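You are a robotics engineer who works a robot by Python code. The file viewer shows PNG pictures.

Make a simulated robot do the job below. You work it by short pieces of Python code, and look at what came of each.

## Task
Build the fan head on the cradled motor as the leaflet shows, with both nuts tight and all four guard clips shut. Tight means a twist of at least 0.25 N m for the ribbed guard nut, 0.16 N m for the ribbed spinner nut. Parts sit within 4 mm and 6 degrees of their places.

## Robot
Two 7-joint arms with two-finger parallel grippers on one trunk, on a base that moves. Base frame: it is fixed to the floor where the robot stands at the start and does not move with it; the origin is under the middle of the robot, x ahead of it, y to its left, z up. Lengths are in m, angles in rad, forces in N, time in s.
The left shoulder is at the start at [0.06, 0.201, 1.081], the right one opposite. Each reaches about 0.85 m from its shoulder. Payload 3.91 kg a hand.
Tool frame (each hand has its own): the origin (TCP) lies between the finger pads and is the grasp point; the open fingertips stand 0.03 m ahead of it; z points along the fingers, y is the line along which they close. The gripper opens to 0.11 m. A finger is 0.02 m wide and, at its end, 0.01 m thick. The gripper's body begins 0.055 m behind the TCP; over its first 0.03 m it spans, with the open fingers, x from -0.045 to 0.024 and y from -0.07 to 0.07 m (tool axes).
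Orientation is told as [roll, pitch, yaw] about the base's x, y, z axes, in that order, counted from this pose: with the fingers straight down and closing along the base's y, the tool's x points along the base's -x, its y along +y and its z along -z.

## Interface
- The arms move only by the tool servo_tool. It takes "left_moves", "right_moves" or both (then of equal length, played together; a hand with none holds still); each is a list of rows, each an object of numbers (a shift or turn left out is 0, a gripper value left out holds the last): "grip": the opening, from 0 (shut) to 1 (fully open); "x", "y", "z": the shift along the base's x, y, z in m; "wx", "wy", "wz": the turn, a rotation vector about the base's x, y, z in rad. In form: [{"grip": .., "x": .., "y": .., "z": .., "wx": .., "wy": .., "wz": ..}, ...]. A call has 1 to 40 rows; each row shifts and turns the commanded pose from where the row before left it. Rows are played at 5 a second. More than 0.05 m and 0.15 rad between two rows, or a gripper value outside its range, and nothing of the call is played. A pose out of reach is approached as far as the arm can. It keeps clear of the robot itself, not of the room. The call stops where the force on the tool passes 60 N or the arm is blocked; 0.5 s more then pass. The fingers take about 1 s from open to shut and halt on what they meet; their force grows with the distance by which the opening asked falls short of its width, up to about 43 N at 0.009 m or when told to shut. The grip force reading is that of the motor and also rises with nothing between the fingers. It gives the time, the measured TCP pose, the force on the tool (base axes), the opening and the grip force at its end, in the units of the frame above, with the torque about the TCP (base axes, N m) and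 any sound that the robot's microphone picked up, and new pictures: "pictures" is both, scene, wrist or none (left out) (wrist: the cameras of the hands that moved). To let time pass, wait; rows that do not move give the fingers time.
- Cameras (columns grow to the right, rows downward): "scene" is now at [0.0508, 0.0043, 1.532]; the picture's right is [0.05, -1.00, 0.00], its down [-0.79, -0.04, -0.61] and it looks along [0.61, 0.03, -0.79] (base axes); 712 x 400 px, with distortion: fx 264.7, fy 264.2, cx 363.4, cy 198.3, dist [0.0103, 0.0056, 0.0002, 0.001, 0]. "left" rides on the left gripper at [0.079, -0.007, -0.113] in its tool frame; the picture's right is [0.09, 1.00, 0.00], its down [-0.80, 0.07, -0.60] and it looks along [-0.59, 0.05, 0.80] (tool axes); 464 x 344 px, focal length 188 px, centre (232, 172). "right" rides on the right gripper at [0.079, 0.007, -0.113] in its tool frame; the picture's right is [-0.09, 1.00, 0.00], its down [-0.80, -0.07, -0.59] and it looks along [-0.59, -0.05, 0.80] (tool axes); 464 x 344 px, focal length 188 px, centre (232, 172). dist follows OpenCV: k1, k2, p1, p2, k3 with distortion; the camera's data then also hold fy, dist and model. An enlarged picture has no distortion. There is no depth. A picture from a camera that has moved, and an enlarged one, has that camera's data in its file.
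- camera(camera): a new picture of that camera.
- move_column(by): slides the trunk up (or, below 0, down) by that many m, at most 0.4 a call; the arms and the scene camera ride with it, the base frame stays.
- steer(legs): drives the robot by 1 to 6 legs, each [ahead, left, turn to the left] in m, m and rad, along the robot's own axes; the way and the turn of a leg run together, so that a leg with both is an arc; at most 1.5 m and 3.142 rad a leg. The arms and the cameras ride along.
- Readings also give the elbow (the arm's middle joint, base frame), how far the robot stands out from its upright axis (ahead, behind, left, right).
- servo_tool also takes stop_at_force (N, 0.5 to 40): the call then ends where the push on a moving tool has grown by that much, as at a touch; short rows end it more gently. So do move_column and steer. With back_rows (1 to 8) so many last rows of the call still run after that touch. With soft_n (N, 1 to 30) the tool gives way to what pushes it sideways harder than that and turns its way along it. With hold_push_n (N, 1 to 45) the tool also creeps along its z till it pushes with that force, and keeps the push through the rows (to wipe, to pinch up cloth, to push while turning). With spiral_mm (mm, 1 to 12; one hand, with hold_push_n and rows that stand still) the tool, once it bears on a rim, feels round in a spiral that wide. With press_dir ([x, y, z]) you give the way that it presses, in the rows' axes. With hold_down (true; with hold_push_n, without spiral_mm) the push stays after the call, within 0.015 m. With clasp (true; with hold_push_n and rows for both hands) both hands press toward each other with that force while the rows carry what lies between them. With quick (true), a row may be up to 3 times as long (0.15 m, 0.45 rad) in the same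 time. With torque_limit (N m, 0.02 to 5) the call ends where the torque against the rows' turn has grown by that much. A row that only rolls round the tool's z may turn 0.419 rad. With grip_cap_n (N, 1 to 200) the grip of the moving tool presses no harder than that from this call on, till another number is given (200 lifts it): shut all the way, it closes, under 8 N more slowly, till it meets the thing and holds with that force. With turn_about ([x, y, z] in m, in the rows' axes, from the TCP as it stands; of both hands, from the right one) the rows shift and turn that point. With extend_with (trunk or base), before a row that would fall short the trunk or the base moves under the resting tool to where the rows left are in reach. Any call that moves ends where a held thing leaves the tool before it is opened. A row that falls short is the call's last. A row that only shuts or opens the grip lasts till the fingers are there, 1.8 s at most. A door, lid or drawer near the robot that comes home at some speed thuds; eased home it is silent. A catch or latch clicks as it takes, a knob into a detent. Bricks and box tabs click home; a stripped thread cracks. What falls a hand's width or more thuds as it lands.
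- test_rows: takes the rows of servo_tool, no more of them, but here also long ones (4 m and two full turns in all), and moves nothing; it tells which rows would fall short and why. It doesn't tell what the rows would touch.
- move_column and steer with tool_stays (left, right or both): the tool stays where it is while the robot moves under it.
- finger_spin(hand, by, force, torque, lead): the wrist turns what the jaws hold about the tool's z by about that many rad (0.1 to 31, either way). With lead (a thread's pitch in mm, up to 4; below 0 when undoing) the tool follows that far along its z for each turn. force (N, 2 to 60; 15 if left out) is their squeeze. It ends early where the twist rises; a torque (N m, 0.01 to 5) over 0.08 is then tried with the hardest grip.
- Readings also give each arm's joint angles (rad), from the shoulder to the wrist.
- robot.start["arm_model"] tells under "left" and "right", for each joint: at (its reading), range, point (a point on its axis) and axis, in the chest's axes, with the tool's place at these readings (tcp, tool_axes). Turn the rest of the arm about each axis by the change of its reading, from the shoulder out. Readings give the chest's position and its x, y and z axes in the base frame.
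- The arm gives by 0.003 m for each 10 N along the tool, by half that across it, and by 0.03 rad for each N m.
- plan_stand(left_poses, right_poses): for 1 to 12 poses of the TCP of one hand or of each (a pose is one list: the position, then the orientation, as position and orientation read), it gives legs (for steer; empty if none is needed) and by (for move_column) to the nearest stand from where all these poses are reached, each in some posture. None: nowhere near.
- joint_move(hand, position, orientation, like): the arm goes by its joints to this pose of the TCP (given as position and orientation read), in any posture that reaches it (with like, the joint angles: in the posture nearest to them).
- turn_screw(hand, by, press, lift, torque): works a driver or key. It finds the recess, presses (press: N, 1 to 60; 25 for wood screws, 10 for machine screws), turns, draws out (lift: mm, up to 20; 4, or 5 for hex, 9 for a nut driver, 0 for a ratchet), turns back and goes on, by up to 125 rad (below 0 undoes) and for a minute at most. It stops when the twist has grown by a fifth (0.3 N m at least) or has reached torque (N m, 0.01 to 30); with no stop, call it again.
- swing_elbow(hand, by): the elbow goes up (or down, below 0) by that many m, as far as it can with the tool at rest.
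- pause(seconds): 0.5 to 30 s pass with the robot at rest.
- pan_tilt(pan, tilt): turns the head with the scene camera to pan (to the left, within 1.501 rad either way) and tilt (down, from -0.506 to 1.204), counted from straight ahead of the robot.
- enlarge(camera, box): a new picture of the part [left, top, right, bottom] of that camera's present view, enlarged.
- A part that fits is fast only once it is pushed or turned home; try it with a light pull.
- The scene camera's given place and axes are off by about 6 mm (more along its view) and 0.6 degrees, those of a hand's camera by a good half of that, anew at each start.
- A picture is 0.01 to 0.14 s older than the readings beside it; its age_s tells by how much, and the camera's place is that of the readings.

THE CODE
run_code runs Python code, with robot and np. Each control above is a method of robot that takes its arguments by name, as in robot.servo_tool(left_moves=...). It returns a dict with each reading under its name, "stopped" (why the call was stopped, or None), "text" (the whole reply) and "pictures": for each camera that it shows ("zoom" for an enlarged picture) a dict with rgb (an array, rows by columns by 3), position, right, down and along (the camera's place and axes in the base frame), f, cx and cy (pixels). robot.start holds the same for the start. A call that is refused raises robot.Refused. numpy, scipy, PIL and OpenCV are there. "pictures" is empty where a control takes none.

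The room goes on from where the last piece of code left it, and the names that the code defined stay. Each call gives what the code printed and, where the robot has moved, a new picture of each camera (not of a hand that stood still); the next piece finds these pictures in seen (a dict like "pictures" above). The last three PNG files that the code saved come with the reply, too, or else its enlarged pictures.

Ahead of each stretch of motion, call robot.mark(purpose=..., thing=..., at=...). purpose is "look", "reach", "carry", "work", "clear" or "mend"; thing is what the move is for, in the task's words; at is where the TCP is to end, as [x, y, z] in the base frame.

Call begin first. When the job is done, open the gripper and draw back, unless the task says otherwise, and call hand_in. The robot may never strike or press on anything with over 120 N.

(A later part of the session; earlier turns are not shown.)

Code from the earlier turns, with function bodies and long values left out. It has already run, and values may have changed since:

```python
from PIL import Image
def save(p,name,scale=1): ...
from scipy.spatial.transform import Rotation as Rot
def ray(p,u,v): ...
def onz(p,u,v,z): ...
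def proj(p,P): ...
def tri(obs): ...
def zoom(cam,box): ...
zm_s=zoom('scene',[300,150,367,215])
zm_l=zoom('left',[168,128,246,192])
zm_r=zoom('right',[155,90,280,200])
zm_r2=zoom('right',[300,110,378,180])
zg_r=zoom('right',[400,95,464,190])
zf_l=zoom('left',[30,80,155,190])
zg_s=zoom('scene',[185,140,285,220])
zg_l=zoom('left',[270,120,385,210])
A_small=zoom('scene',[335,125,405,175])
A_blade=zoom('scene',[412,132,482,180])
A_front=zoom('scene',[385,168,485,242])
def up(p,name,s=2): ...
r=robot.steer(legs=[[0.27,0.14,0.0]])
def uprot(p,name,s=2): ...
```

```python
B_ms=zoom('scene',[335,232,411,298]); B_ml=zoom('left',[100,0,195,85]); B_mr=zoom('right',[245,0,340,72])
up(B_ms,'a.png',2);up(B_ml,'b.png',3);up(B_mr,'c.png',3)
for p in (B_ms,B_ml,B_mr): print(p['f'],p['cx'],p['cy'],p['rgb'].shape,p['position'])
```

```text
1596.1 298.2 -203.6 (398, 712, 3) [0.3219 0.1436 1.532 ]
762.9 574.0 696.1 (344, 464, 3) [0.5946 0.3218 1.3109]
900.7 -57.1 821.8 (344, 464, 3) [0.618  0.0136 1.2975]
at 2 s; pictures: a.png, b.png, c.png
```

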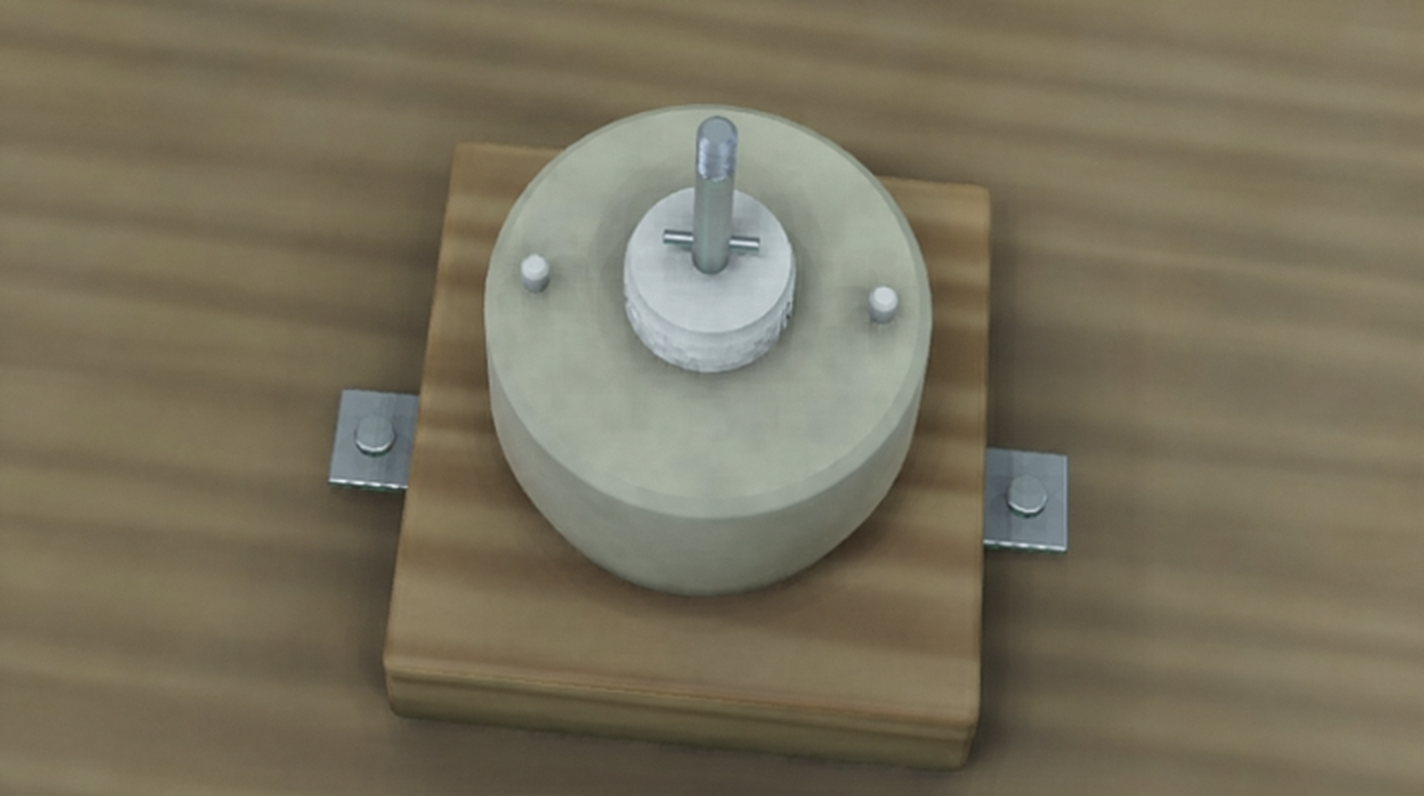

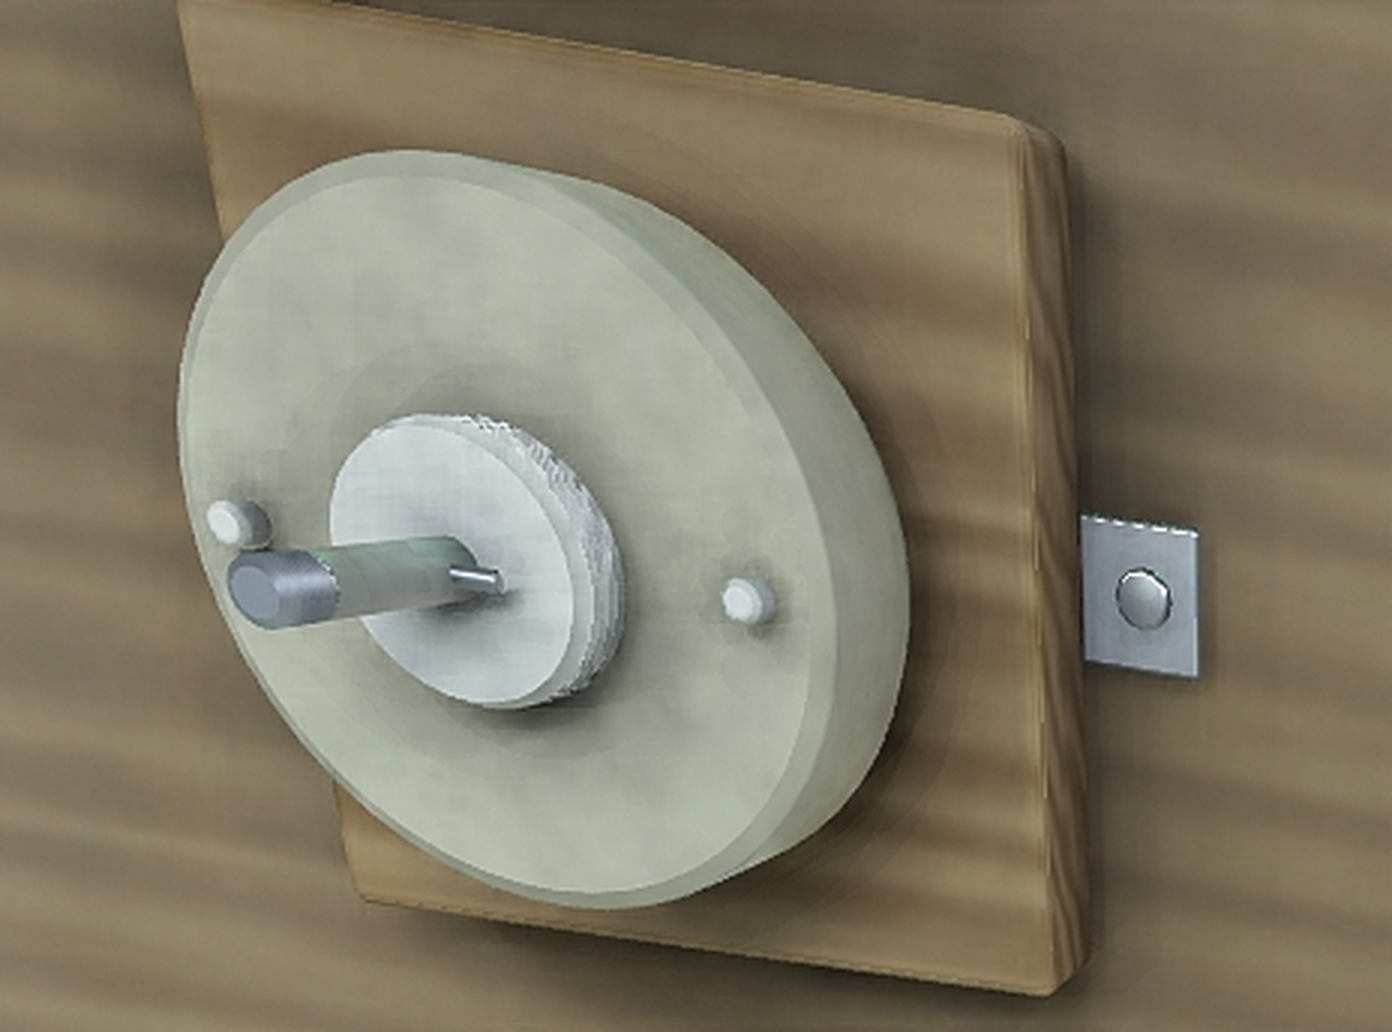

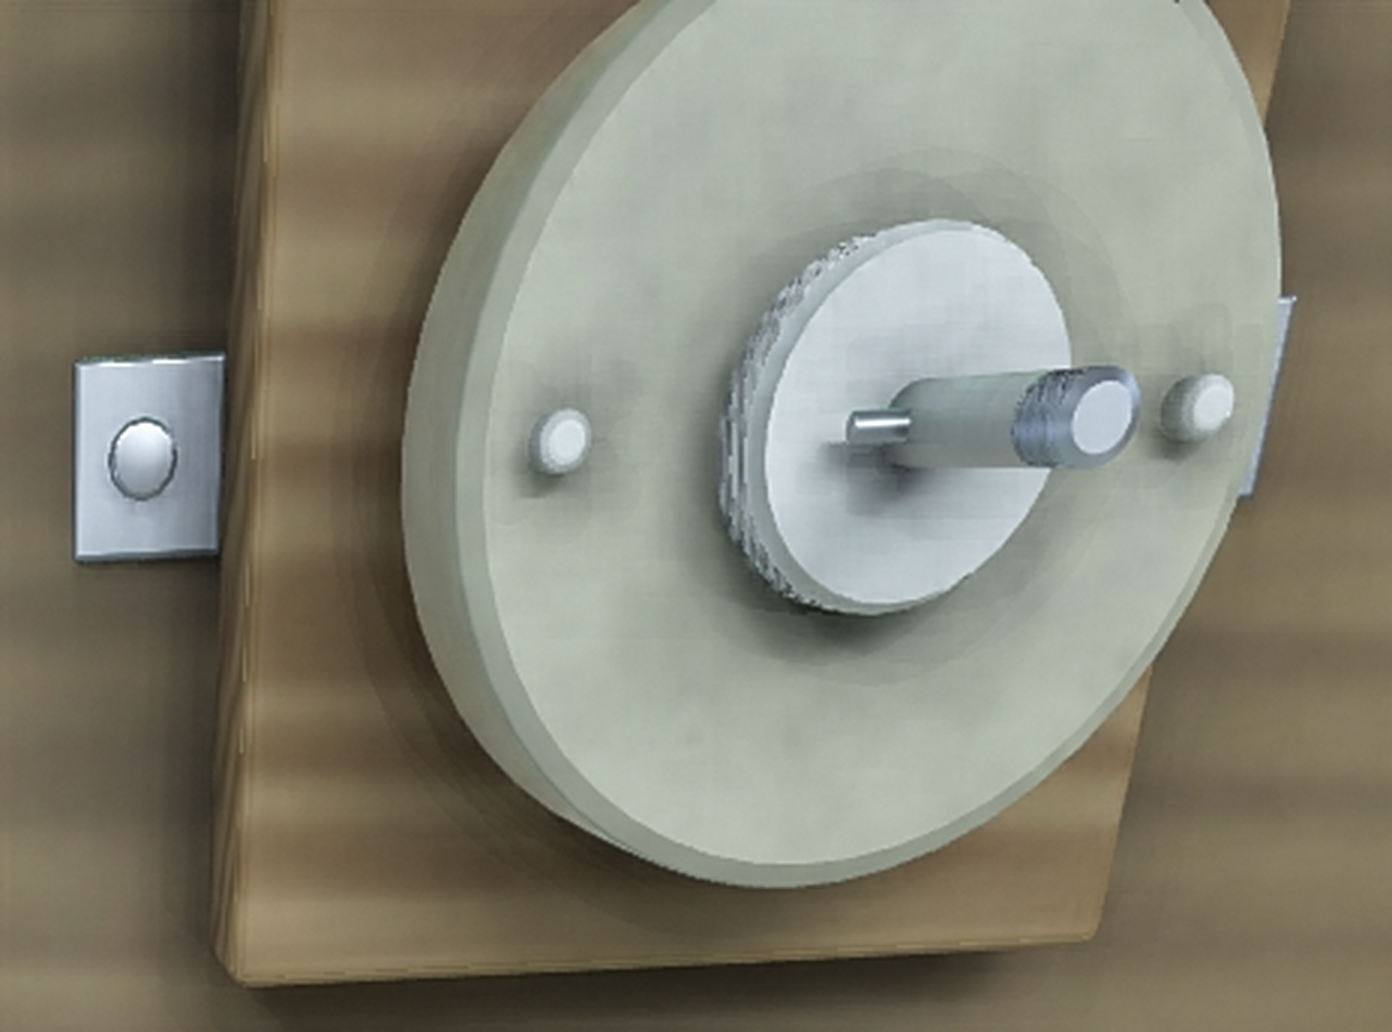

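```python
B_gs=zoom('scene',[190,210,302,308]); B_gl=zoom('left',[240,0,385,130]); B_gr=zoom('right',[395,0,464,98])
up(B_gs,'a.png',2);up(B_gl,'b.png',3);up(B_gr,'c.png',3)
```

```text
at 2 s; pictures: a.png, b.png, c.png
```

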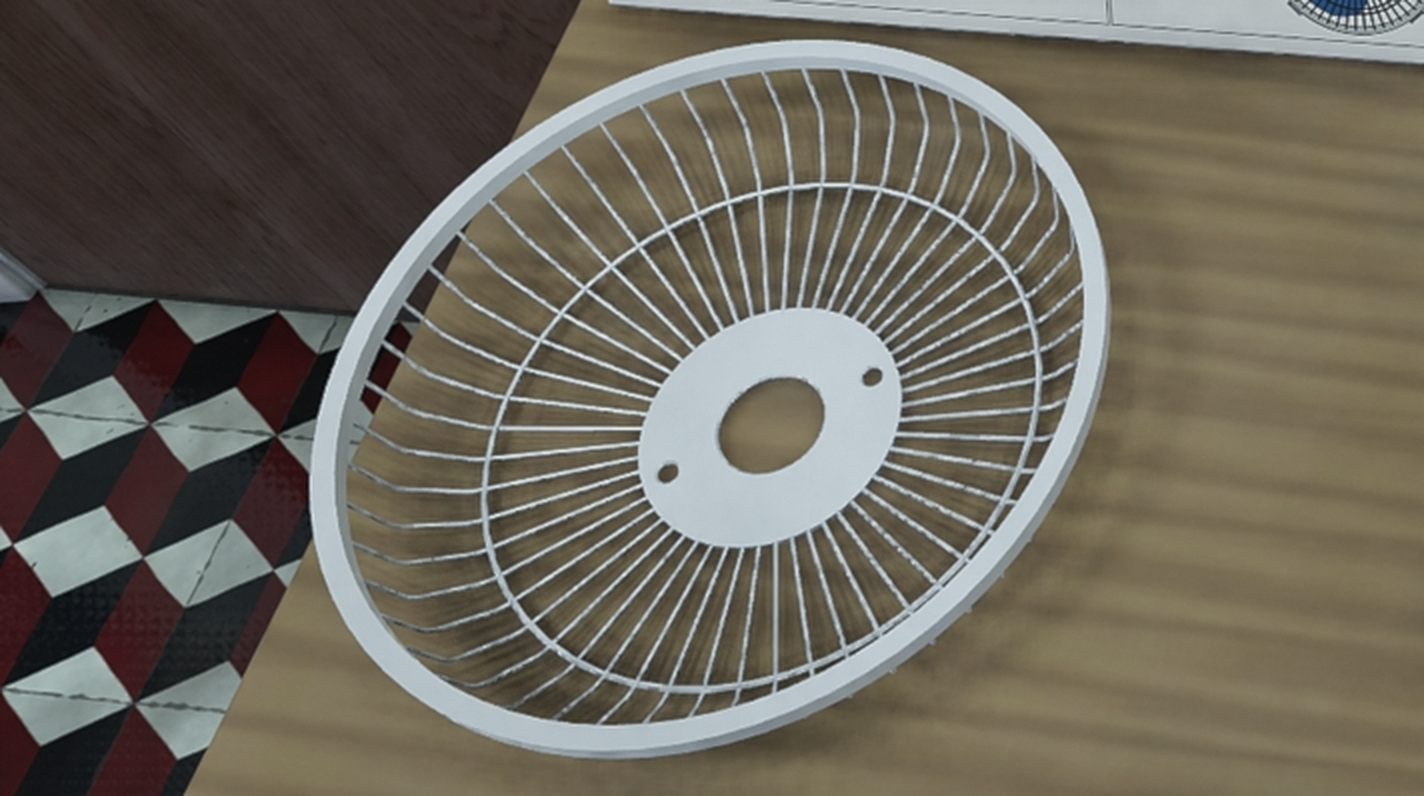

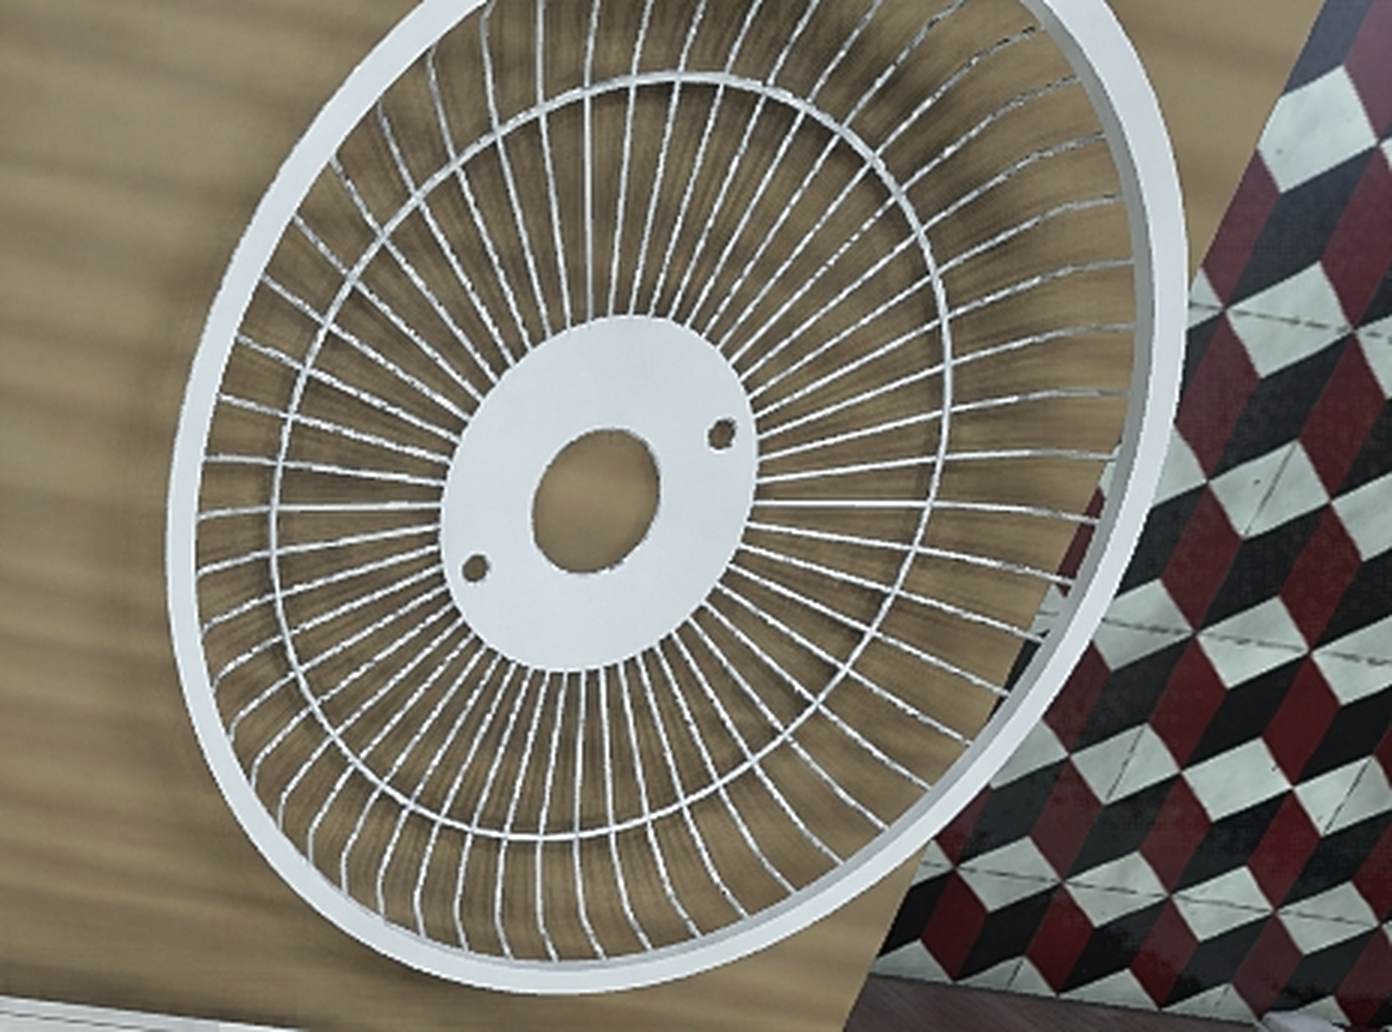

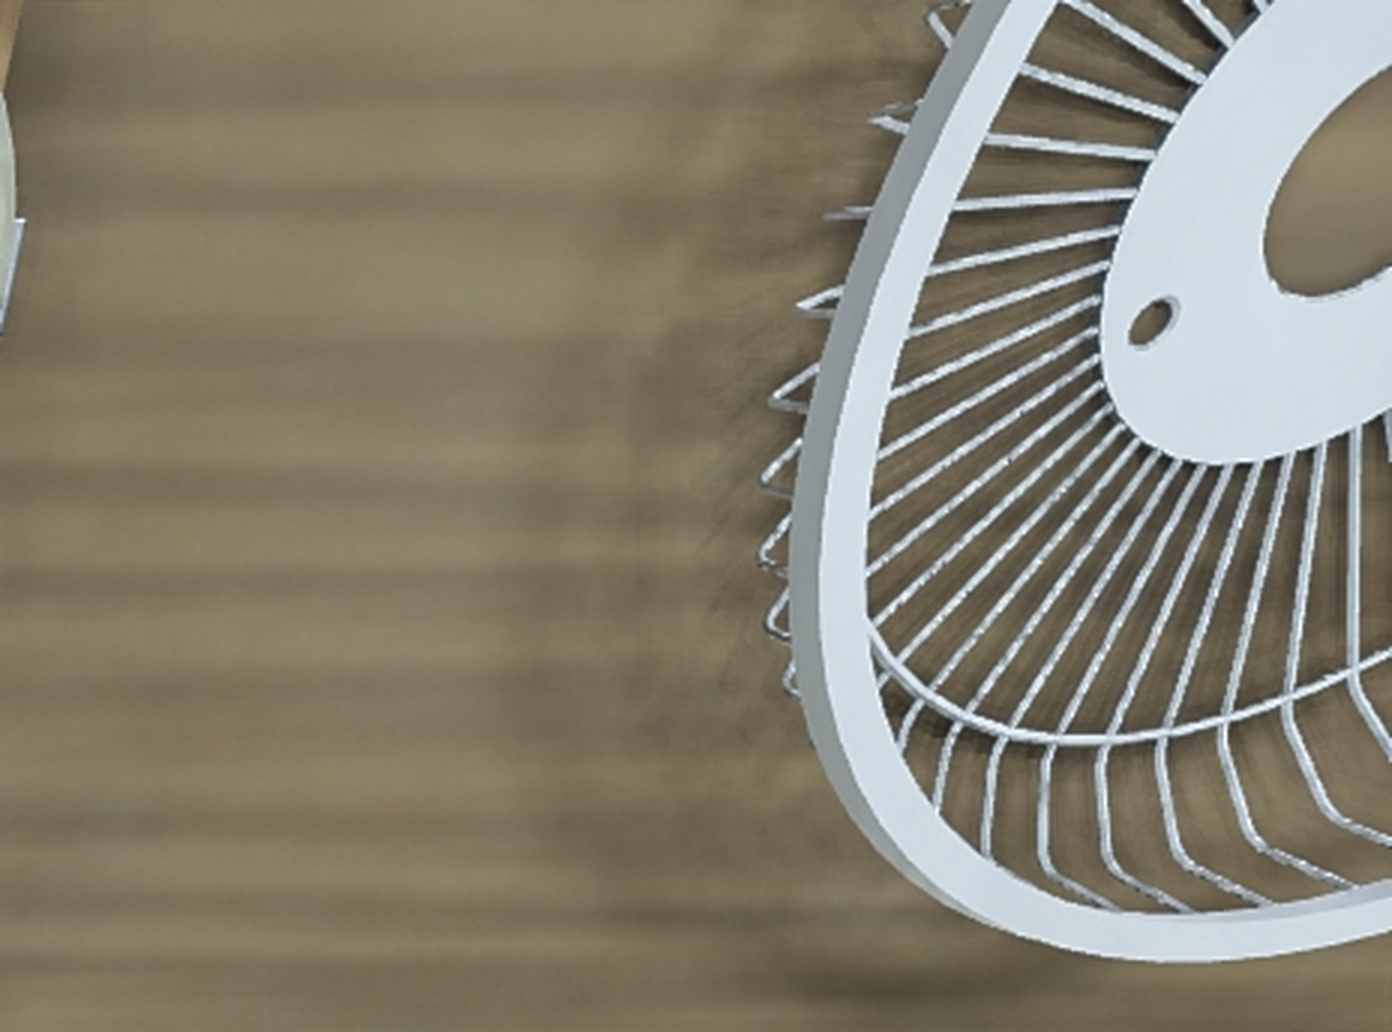

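```python
B_ss=zoom('scene',[372,180,448,234]); B_sl=zoom('left',[70,98,162,155]); B_sr=zoom('right',[196,102,288,168])
up(B_ss,'a.png',2);up(B_sl,'b.png',3);up(B_sr,'c.png',3)
```

```text
at 2 s; pictures: a.png, b.png, c.png
```

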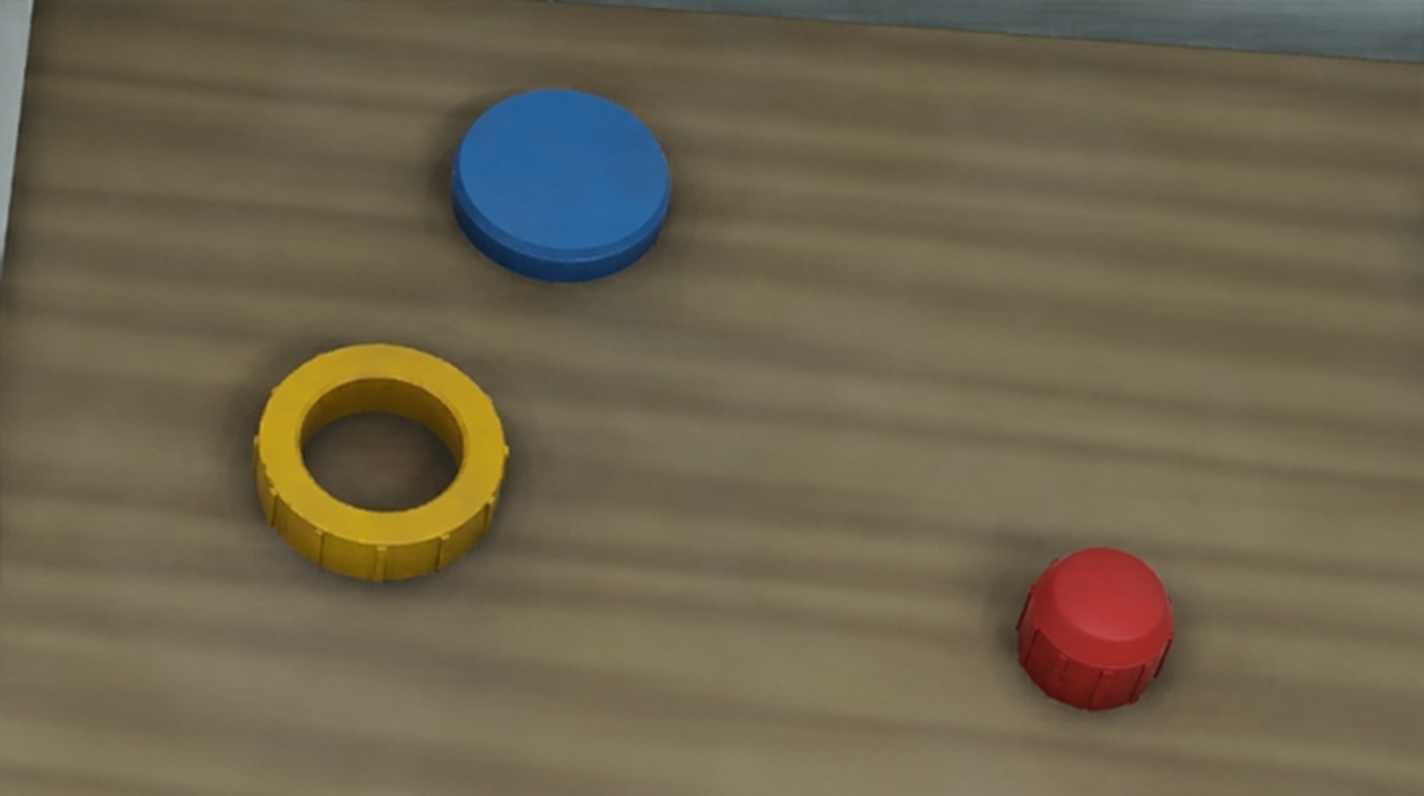

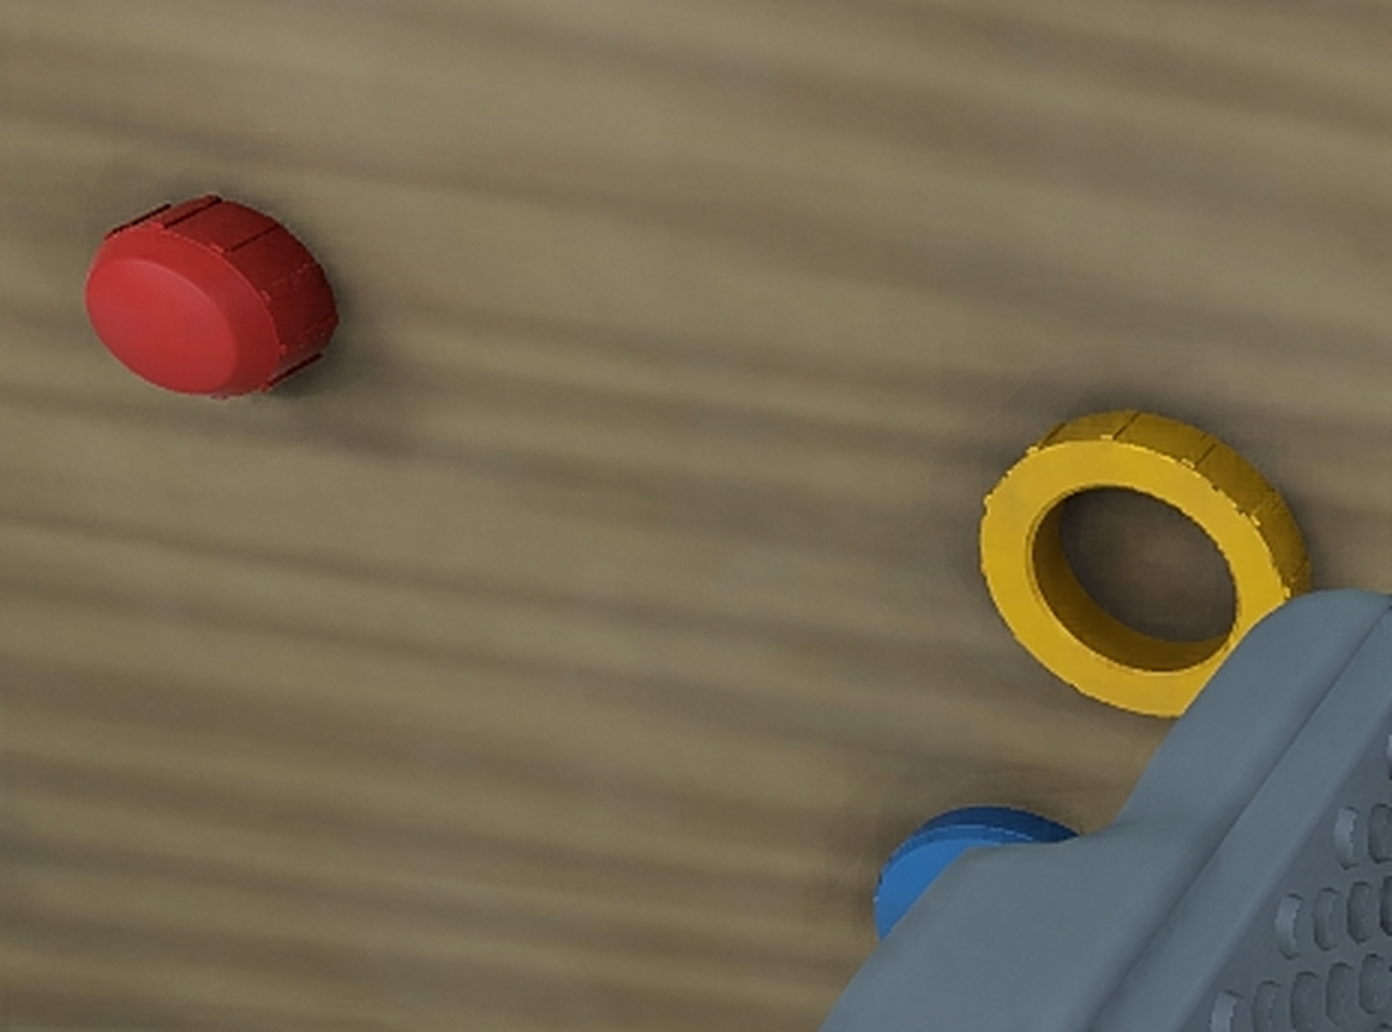

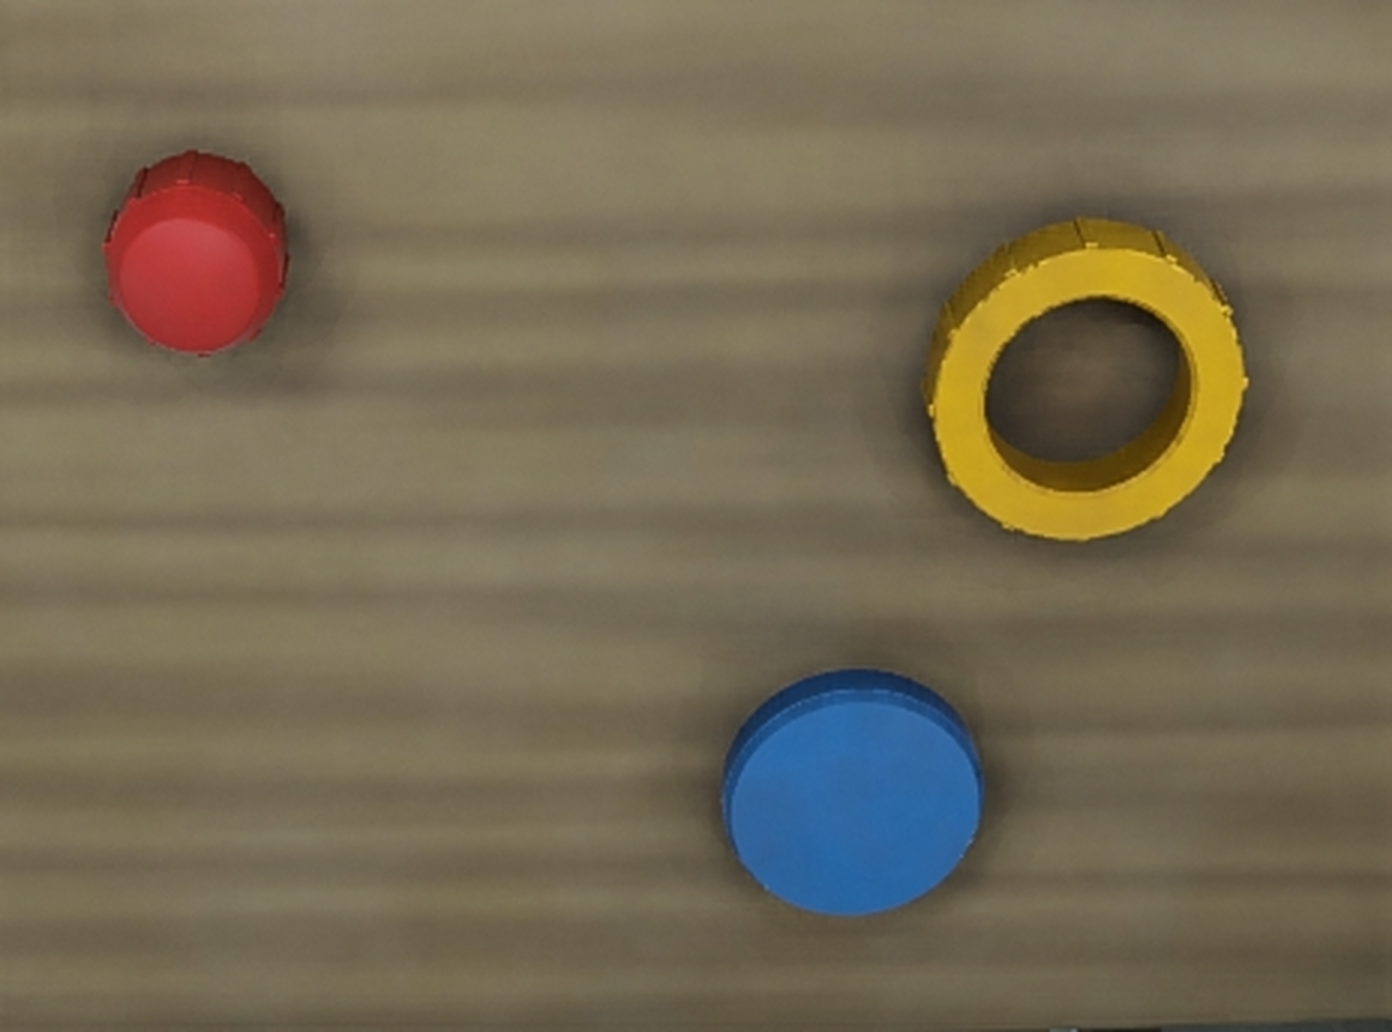

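```python
B_bs=zoom('scene',[460,180,536,242]); B_fs=zoom('scene',[438,234,556,344]); B_fr=zoom('right',[55,0,205,105]); B_br=zoom('right',[100,102,185,175]); B_bl=zoom('left',[0,85,65,165])
up(B_bs,'a.png',2);up(B_fs,'b.png',2);up(B_fr,'c.png',3)
```

```text
at 2 s; pictures: a.png, b.png, c.png
```

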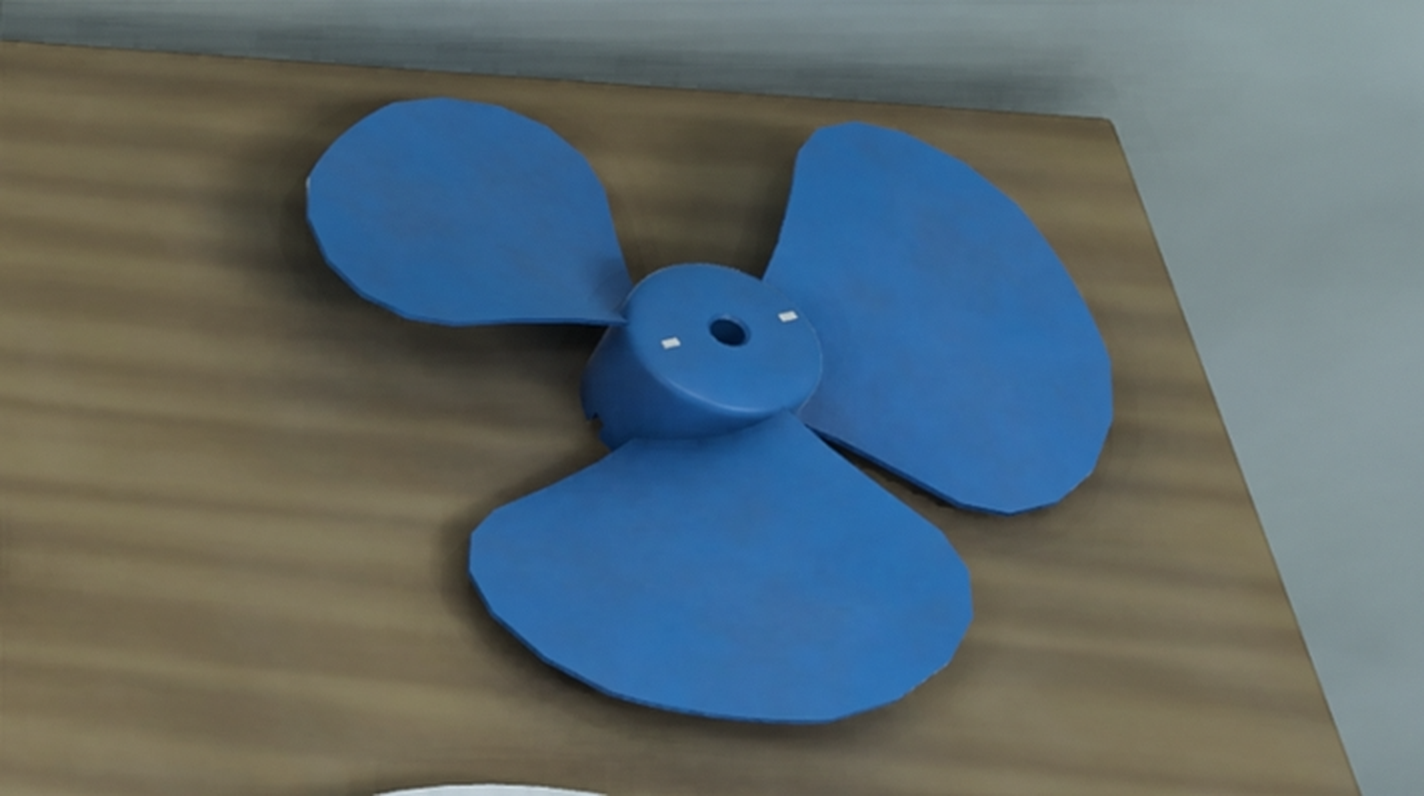

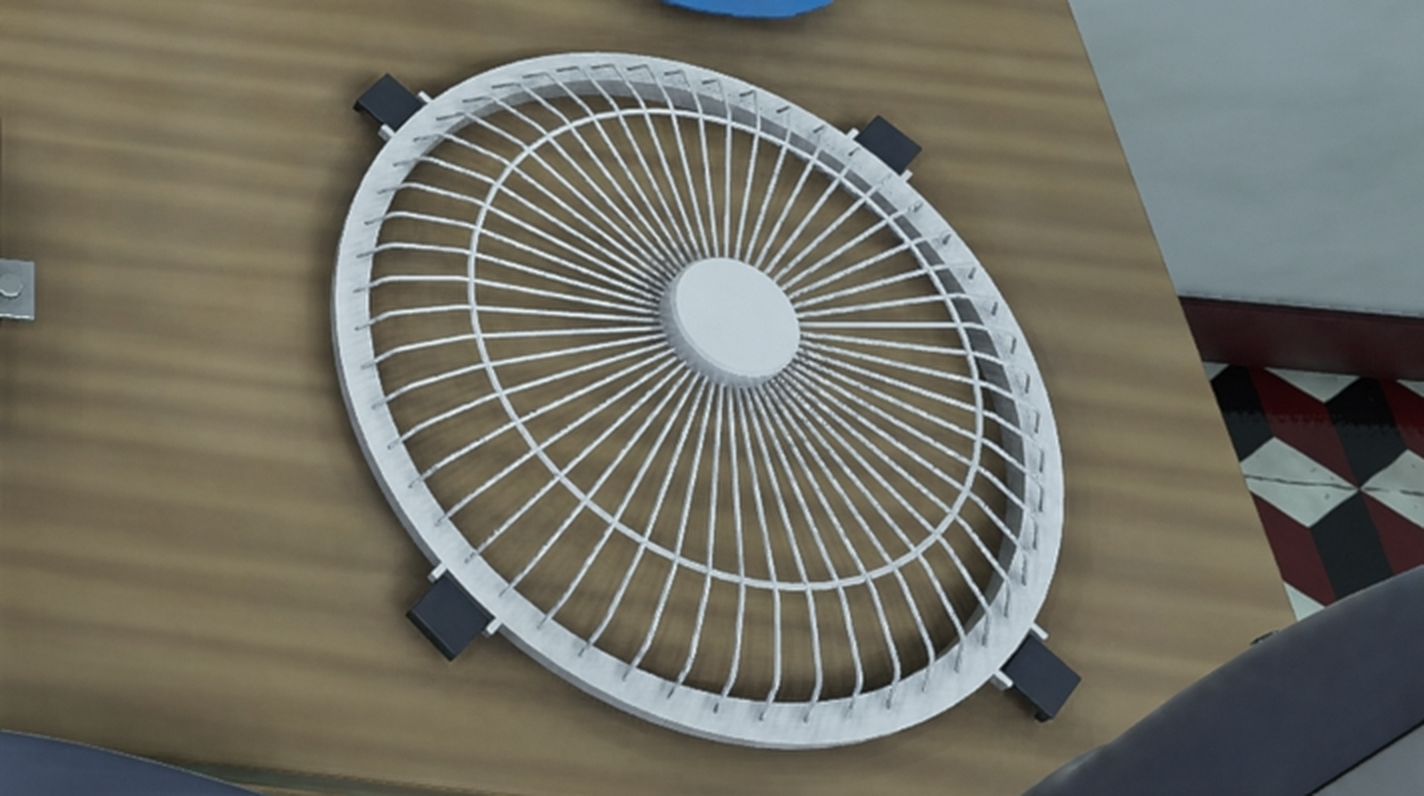

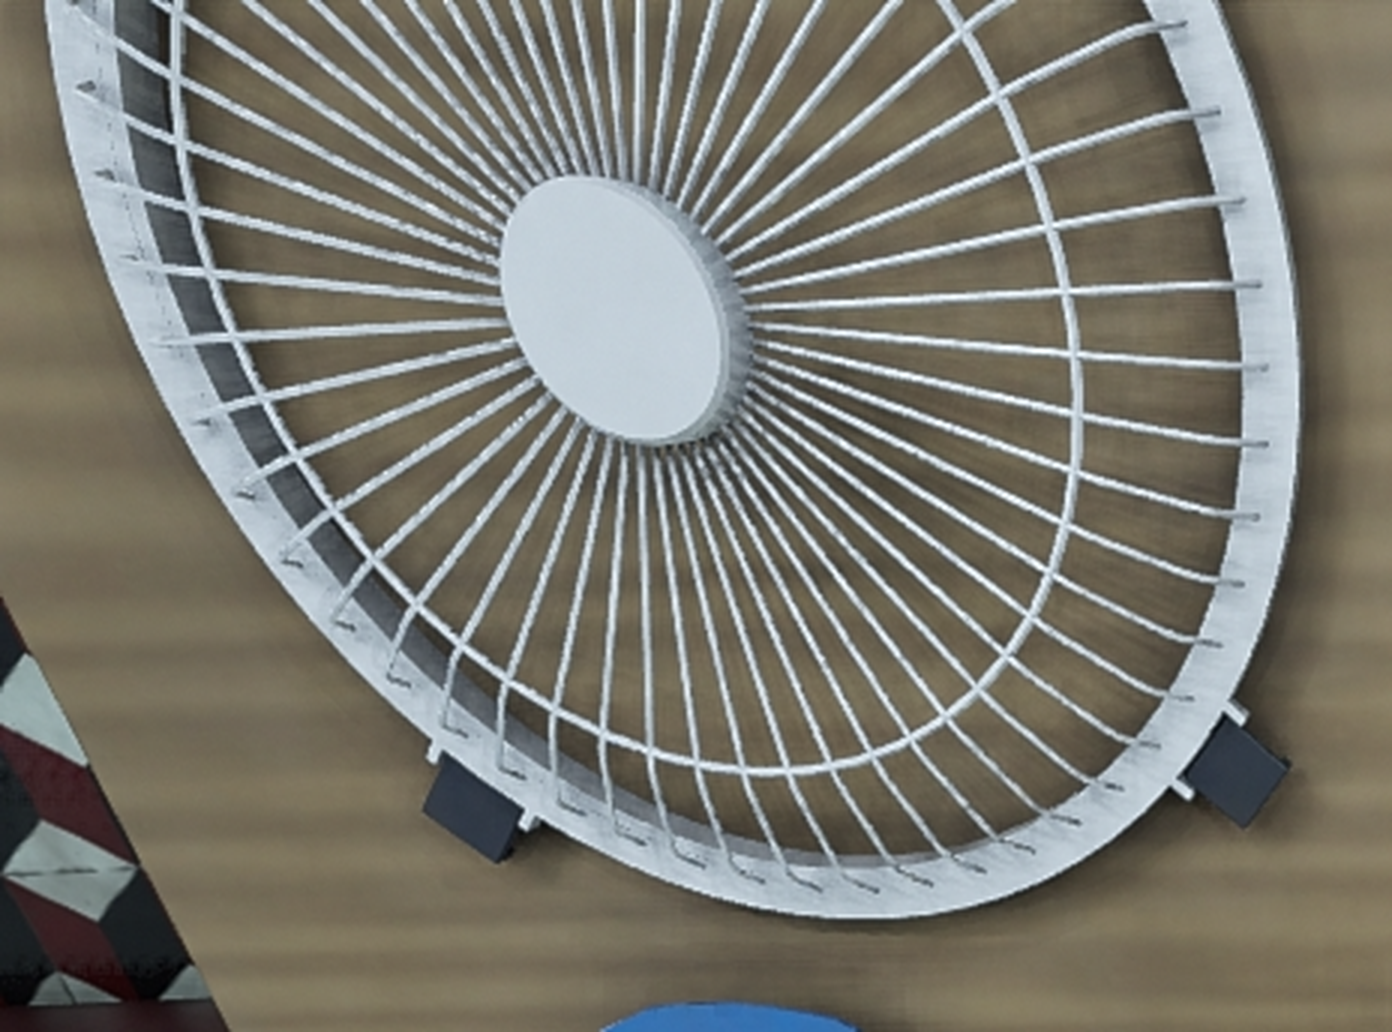

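```python
from scipy.optimize import least_squares
OBS=[]  # (cam, view, pic, name, u, v, sigma_px)
def add(cam,view,p,s,sig=0.8,**k):
    for n,(u,v) in k.items(): OBS.append((cam,view,p,n,u/s,v/s,sig))
add('scene','S1',B_ms,2,shaft=(717,131),pinL=(535,266),pinR=(884,298),scrL=(374,434),scrR=(1026,495),boss=(710,260),bLf=(343,390),bLn=(329,484),bRf=(1067,455),bRn=(1067,549),cpL=(665,237),cpR=(759,244))
add('left','L1',B_ml,3,shaft=(254,591),pinL=(739,602),pinR=(224,523),scrL=(1143,599),bLn=(1198,529),bLf=(1198,677),boss=(452,563),cpL=(499,581))
add('right','R1',B_mr,3,shaft=(1102,417),pinR=(566,438),pinL=(1213,404),scrR=(143,458),bRn=(76,362),bRf=(75,558),boss=(918,416),cpR=(850,428),bLn=(1296,297),bLf=(1251,495))
add('scene','S1',B_gs,2,hL=(668,472),hR=(873,376),hC=(771,425))
add('left','L1',B_gl,3,hL=(722,434),hR=(475,568),hC=(596,501))
add('right','R1',B_gr,3,hR=(1155,321))
add('scene','S1',B_ss,2,yel=(382,444),cap=(562,169),red=(1105,594))
add('left','L1',B_sl,3,red=(162,325),yel=(1135,578))
add('right','R1',B_sr,3,red=(189,283),yel=(1088,395),cap=(855,808))
add('scene','S0',A_small,2,yel=(431,440),cap=(623,234),red=(1061,543),shaft=(81,566),cpL=(56,736),cpR=(154,742))
add('scene','S1',B_bs,2,bh=(730,330),mL=(670,343),mR=(788,316))
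add('scene','S0',A_blade,2,bh=(671,265),mL=(604,277),mR=(735,253))
add('scene','S1',B_fs,2,fh=(738,317),FLa=(388,73),FLb=(354,103),FRa=(879,115),FRb=(921,148))
add('right','R1',B_fr,3,fh=(611,308),FLa=(1243,826),FLb=(1286,766),FRa=(498,862),FRb=(423,810))
add('scene','S0',A_front,2,fh=(703,278),FLa=(360,87),FLb=(319,116),FRa=(950,129),FRb=(996,162))
add('right','R0',zm_r,1,1.2,fh=(224,195)); add('left','L0',zf_l,1,1.2,fh=(213,207))
add('scene','S0',zm_s,1,1.5,pinL=(279,151),pinR=(419,161),scrR=(499,283),scrL=(231,265),bRf=(517,270),bRn=(513,303),bLf=(220,248),bLn=(213,280))
add('left','L0',zm_l,1,1.2,shaft=(211,323),pinL=(302,243),pinR=(154,227),scrR=(112,120),scrL=(379,150),bLn=(398,133),bLf=(394,168),bRn=(96,99),bRf=(96,135))
add('right','R0',zm_r2,1,1.5,shaft=(342,322),pinL=(344,240))
add('scene','S0',zg_s,1,1.0,hL=(322,264),hR=(426,225),hC=(374,244))
add('right','R0',zg_r,1,1.0,hR=(369,167),hC=(425,140)); add('left','L0',zg_l,1,1.0,hL=(236,148))
CAL={c:np.zeros(6) for c in ('scene','left','right')}; VIEW={}
def corr(p,c6,v6=None):
    M=np.array([p['right'],p['down'],p['along']],float).T
    U,_,Vt=np.linalg.svd(M); M=U@Vt
    d=c6 if v6 is None else c6+v6
    M2=M@Rot.from_rotvec(d[3:]).as_matrix()
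    q=dict(p); q['position']=np.array(p['position'])+M@d[:3]; q['right'],q['down'],q['along']=M2.T
    return q
def C(p,cam,view=None): return corr(p,CAL[cam],VIEW.get(view))
PT={}
def bundle(extra=None,verbose=True):
    global PT
    names=sorted({o[3] for o in OBS}); views=sorted({o[1] for o in OBS}); cams=['scene','left','right']
    X0=[PT[n] if n in PT else tri([(o[2],o[4],o[5]) for o in OBS if o[3]==n])[0] for n in names]
    x0=np.r_[np.concatenate([CAL[c] for c in cams]),np.concatenate([VIEW.get(v,np.zeros(6)) for v in views]),np.ravel(X0)]
    groups={}
    for o in OBS: groups.setdefault(id(o[2]),[]).append(o)
    def un(x):
        return ({c:x[6*i:6*i+6] for i,c in enumerate(cams)},{v:x[18+6*i:24+6*i] for i,v in enumerate(views)},dict(zip(names,x[18+6*len(views):].reshape(-1,3))))
    def res(x,det=False):
        c,v,P=un(x); r=[];lab=[]
        for g in groups.values():
            q=corr(g[0][2],c[g[0][0]],v[g[0][1]])
            e=proj(q,[P[o[3]] for o in g])-np.array([[o[4],o[5]] for o in g])
            r.append((e/np.array([[o[6]] for o in g])).ravel())
            if det: lab+= [(o[1],o[3],np.round(ee,1)) for o,ee in zip(g,e) if np.linalg.norm(ee)>1.6]
        if det: return lab
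        r.append(c['scene']/np.array([.004,.004,.007,.007,.007,.007]))
        for k in ('left','right'): r.append(c[k]/np.array([.0022,.0022,.003,.004,.004,.004]))
        for k in views: r.append(v[k]/np.array([.0005]*3+[.001]*3))
        if extra: r.append(np.array(extra(P)))
        return np.concatenate(r)
    s=least_squares(res,x0,loss='soft_l1',f_scale=2,x_scale=0.001)
    c,v,P=un(s.x); CAL.update(c);VIEW.update(v);PT=P
    cov=np.linalg.inv(s.jac.T@s.jac); sd=np.sqrt(np.diag(cov))
    if verbose:
        print('cost',s.cost,'n',len(s.fun)-len(s.x)); print(res(s.x,True))
        for i,k in enumerate(cams): print(k,c[k],sd[6*i:6*i+6])
        for i,n in enumerate(names): print(n,P[n],sd[18+6*len(views)+3*i:][:3])
def extra(P):
    e=[(P['pinL'][2]-P['pinR'][2])/2e-4,(P['scrL'][2]-P['scrR'][2])/2e-4,(P['hL'][2]-P['hR'][2])/2e-4,(P['hL'][2]-P['hC'][2])/2e-4]
    e+=list((P['shaft'][:2]-P['boss'][:2])/2e-4)+list((P['shaft'][:2]-(P['pinL'][:2]+P['pinR'][:2])/2)/2e-4)+list((P['shaft'][:2]-(P['scrL'][:2]+P['scrR'][:2])/2)/3e-4)
    e+=[(P['FLa'][2]-P[k][2])/5e-4 for k in ('FLb','FRa','FRb')]+[(P['bLf'][2]-P[k][2])/3e-4 for k in ('bLn','bRf','bRn')]+[(P['bh'][2]-P[k][2])/3e-4 for k in ('mL','mR')]
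    e+=[(P['hC'][2]-P['bLf'][2])/1.5e-3]
    return e
bundle(extra)
for k,v in VIEW.items(): print(k,v)
```

```text
cost 23.206091866117447 n 139
[('S0', 'scrL', array([ 1.5, -2.6])), ('L0', 'bLf', array([-1.4, -1.1]))]
scene [-0.0009 -0.0006  0.0065  0.0012 -0.0036  0.0003] [0.0018 0.0019 0.0024 0.0019 0.0018 0.0017]
left [-0.0014 -0.001  -0.0023  0.0023 -0.0054  0.0015] [0.0017 0.0016 0.0022 0.002  0.002  0.0018]
right [ 0.0013  0.0006  0.0008 -0.005   0.0011  0.0003] [0.0017 0.0016 0.0022 0.002  0.0017 0.0018]
FLa [ 0.7197 -0.0978  0.8138] [0.0021 0.0019 0.0024]
FLb [ 0.7061 -0.0832  0.8137] [0.0021 0.0019 0.0025]
FRa [ 0.7107 -0.2948  0.8138] [0.0022 0.0021 0.0025]
FRb [ 0.6966 -0.3076  0.8138] [0.0022 0.0021 0.0025]
bLf [0.642  0.2235 0.8054] [0.002  0.0018 0.0023]
bLn [0.6188 0.2245 0.8053] [0.002  0.0018 0.0023]
bRf [0.6341 0.0507 0.8055] [0.002  0.0018 0.0023]
bRn [0.6111 0.0517 0.8054] [0.002  0.0018 0.0023]
bh [ 0.8517 -0.2623  0.8395] [0.0025 0.0021 0.0026]
boss [0.6262 0.1377 0.9156] [0.0019 0.0017 0.0022]
cap [0.916  0.0499 0.8146] [0.0026 0.0019 0.0029]
cpL [0.6271 0.1473 0.9233] [0.0019 0.0017 0.0022]
cpR [0.6263 0.1278 0.9236] [0.0019 0.0017 0.0022]
fh [ 0.6022 -0.191   0.8617] [0.002  0.0019 0.0023]
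hC [0.6351 0.4819 0.8058] [0.0021 0.0021 0.0025]
hL [0.6156 0.5128 0.8058] [0.0021 0.0021 0.0025]
hR [0.6554 0.4507 0.8058] [0.0021 0.002  0.0025]
mL [ 0.8468 -0.2462  0.8395] [0.0025 0.0021 0.0026]
mR [ 0.8568 -0.2779  0.8395] [0.0025 0.0021 0.0026]
pinL [0.6282 0.1747 0.9051] [0.0019 0.0017 0.0022]
pinR [0.6247 0.1007 0.905 ] [0.0019 0.0017 0.0022]
red [ 0.7942 -0.0611  0.8262] [0.0021 0.0019 0.0024]
scrL [0.6301 0.2146 0.8075] [0.002  0.0018 0.0024]
scrR [0.623  0.0608 0.8075] [0.002  0.0018 0.0024]
shaft [0.6265 0.1377 0.9708] [0.0019 0.0017 0.0021]
yel [0.8324 0.0932 0.8171] [0.0022 0.0019 0.0025]
L0 [-0.0001 -0.0004 -0.0001  0.0009 -0.0003  0.0001]
L1 [ 0.0001  0.0003  0.     -0.0007  0.0001  0.    ]
R0 [-0.0001  0.0001  0.0002 -0.0001 -0.0003  0.0004]
R1 [ 0.0002 -0.0001 -0.0001 -0.0001  0.0004 -0.0003]
S0 [-0.0002 -0.0001  0.      0.0002 -0.0004  0.0001]
S1 [ 0.0002  0.0001 -0.     -0.0002  0.0004 -0.0001]
at 2 s; pictures: none, as the robot has not moved
```

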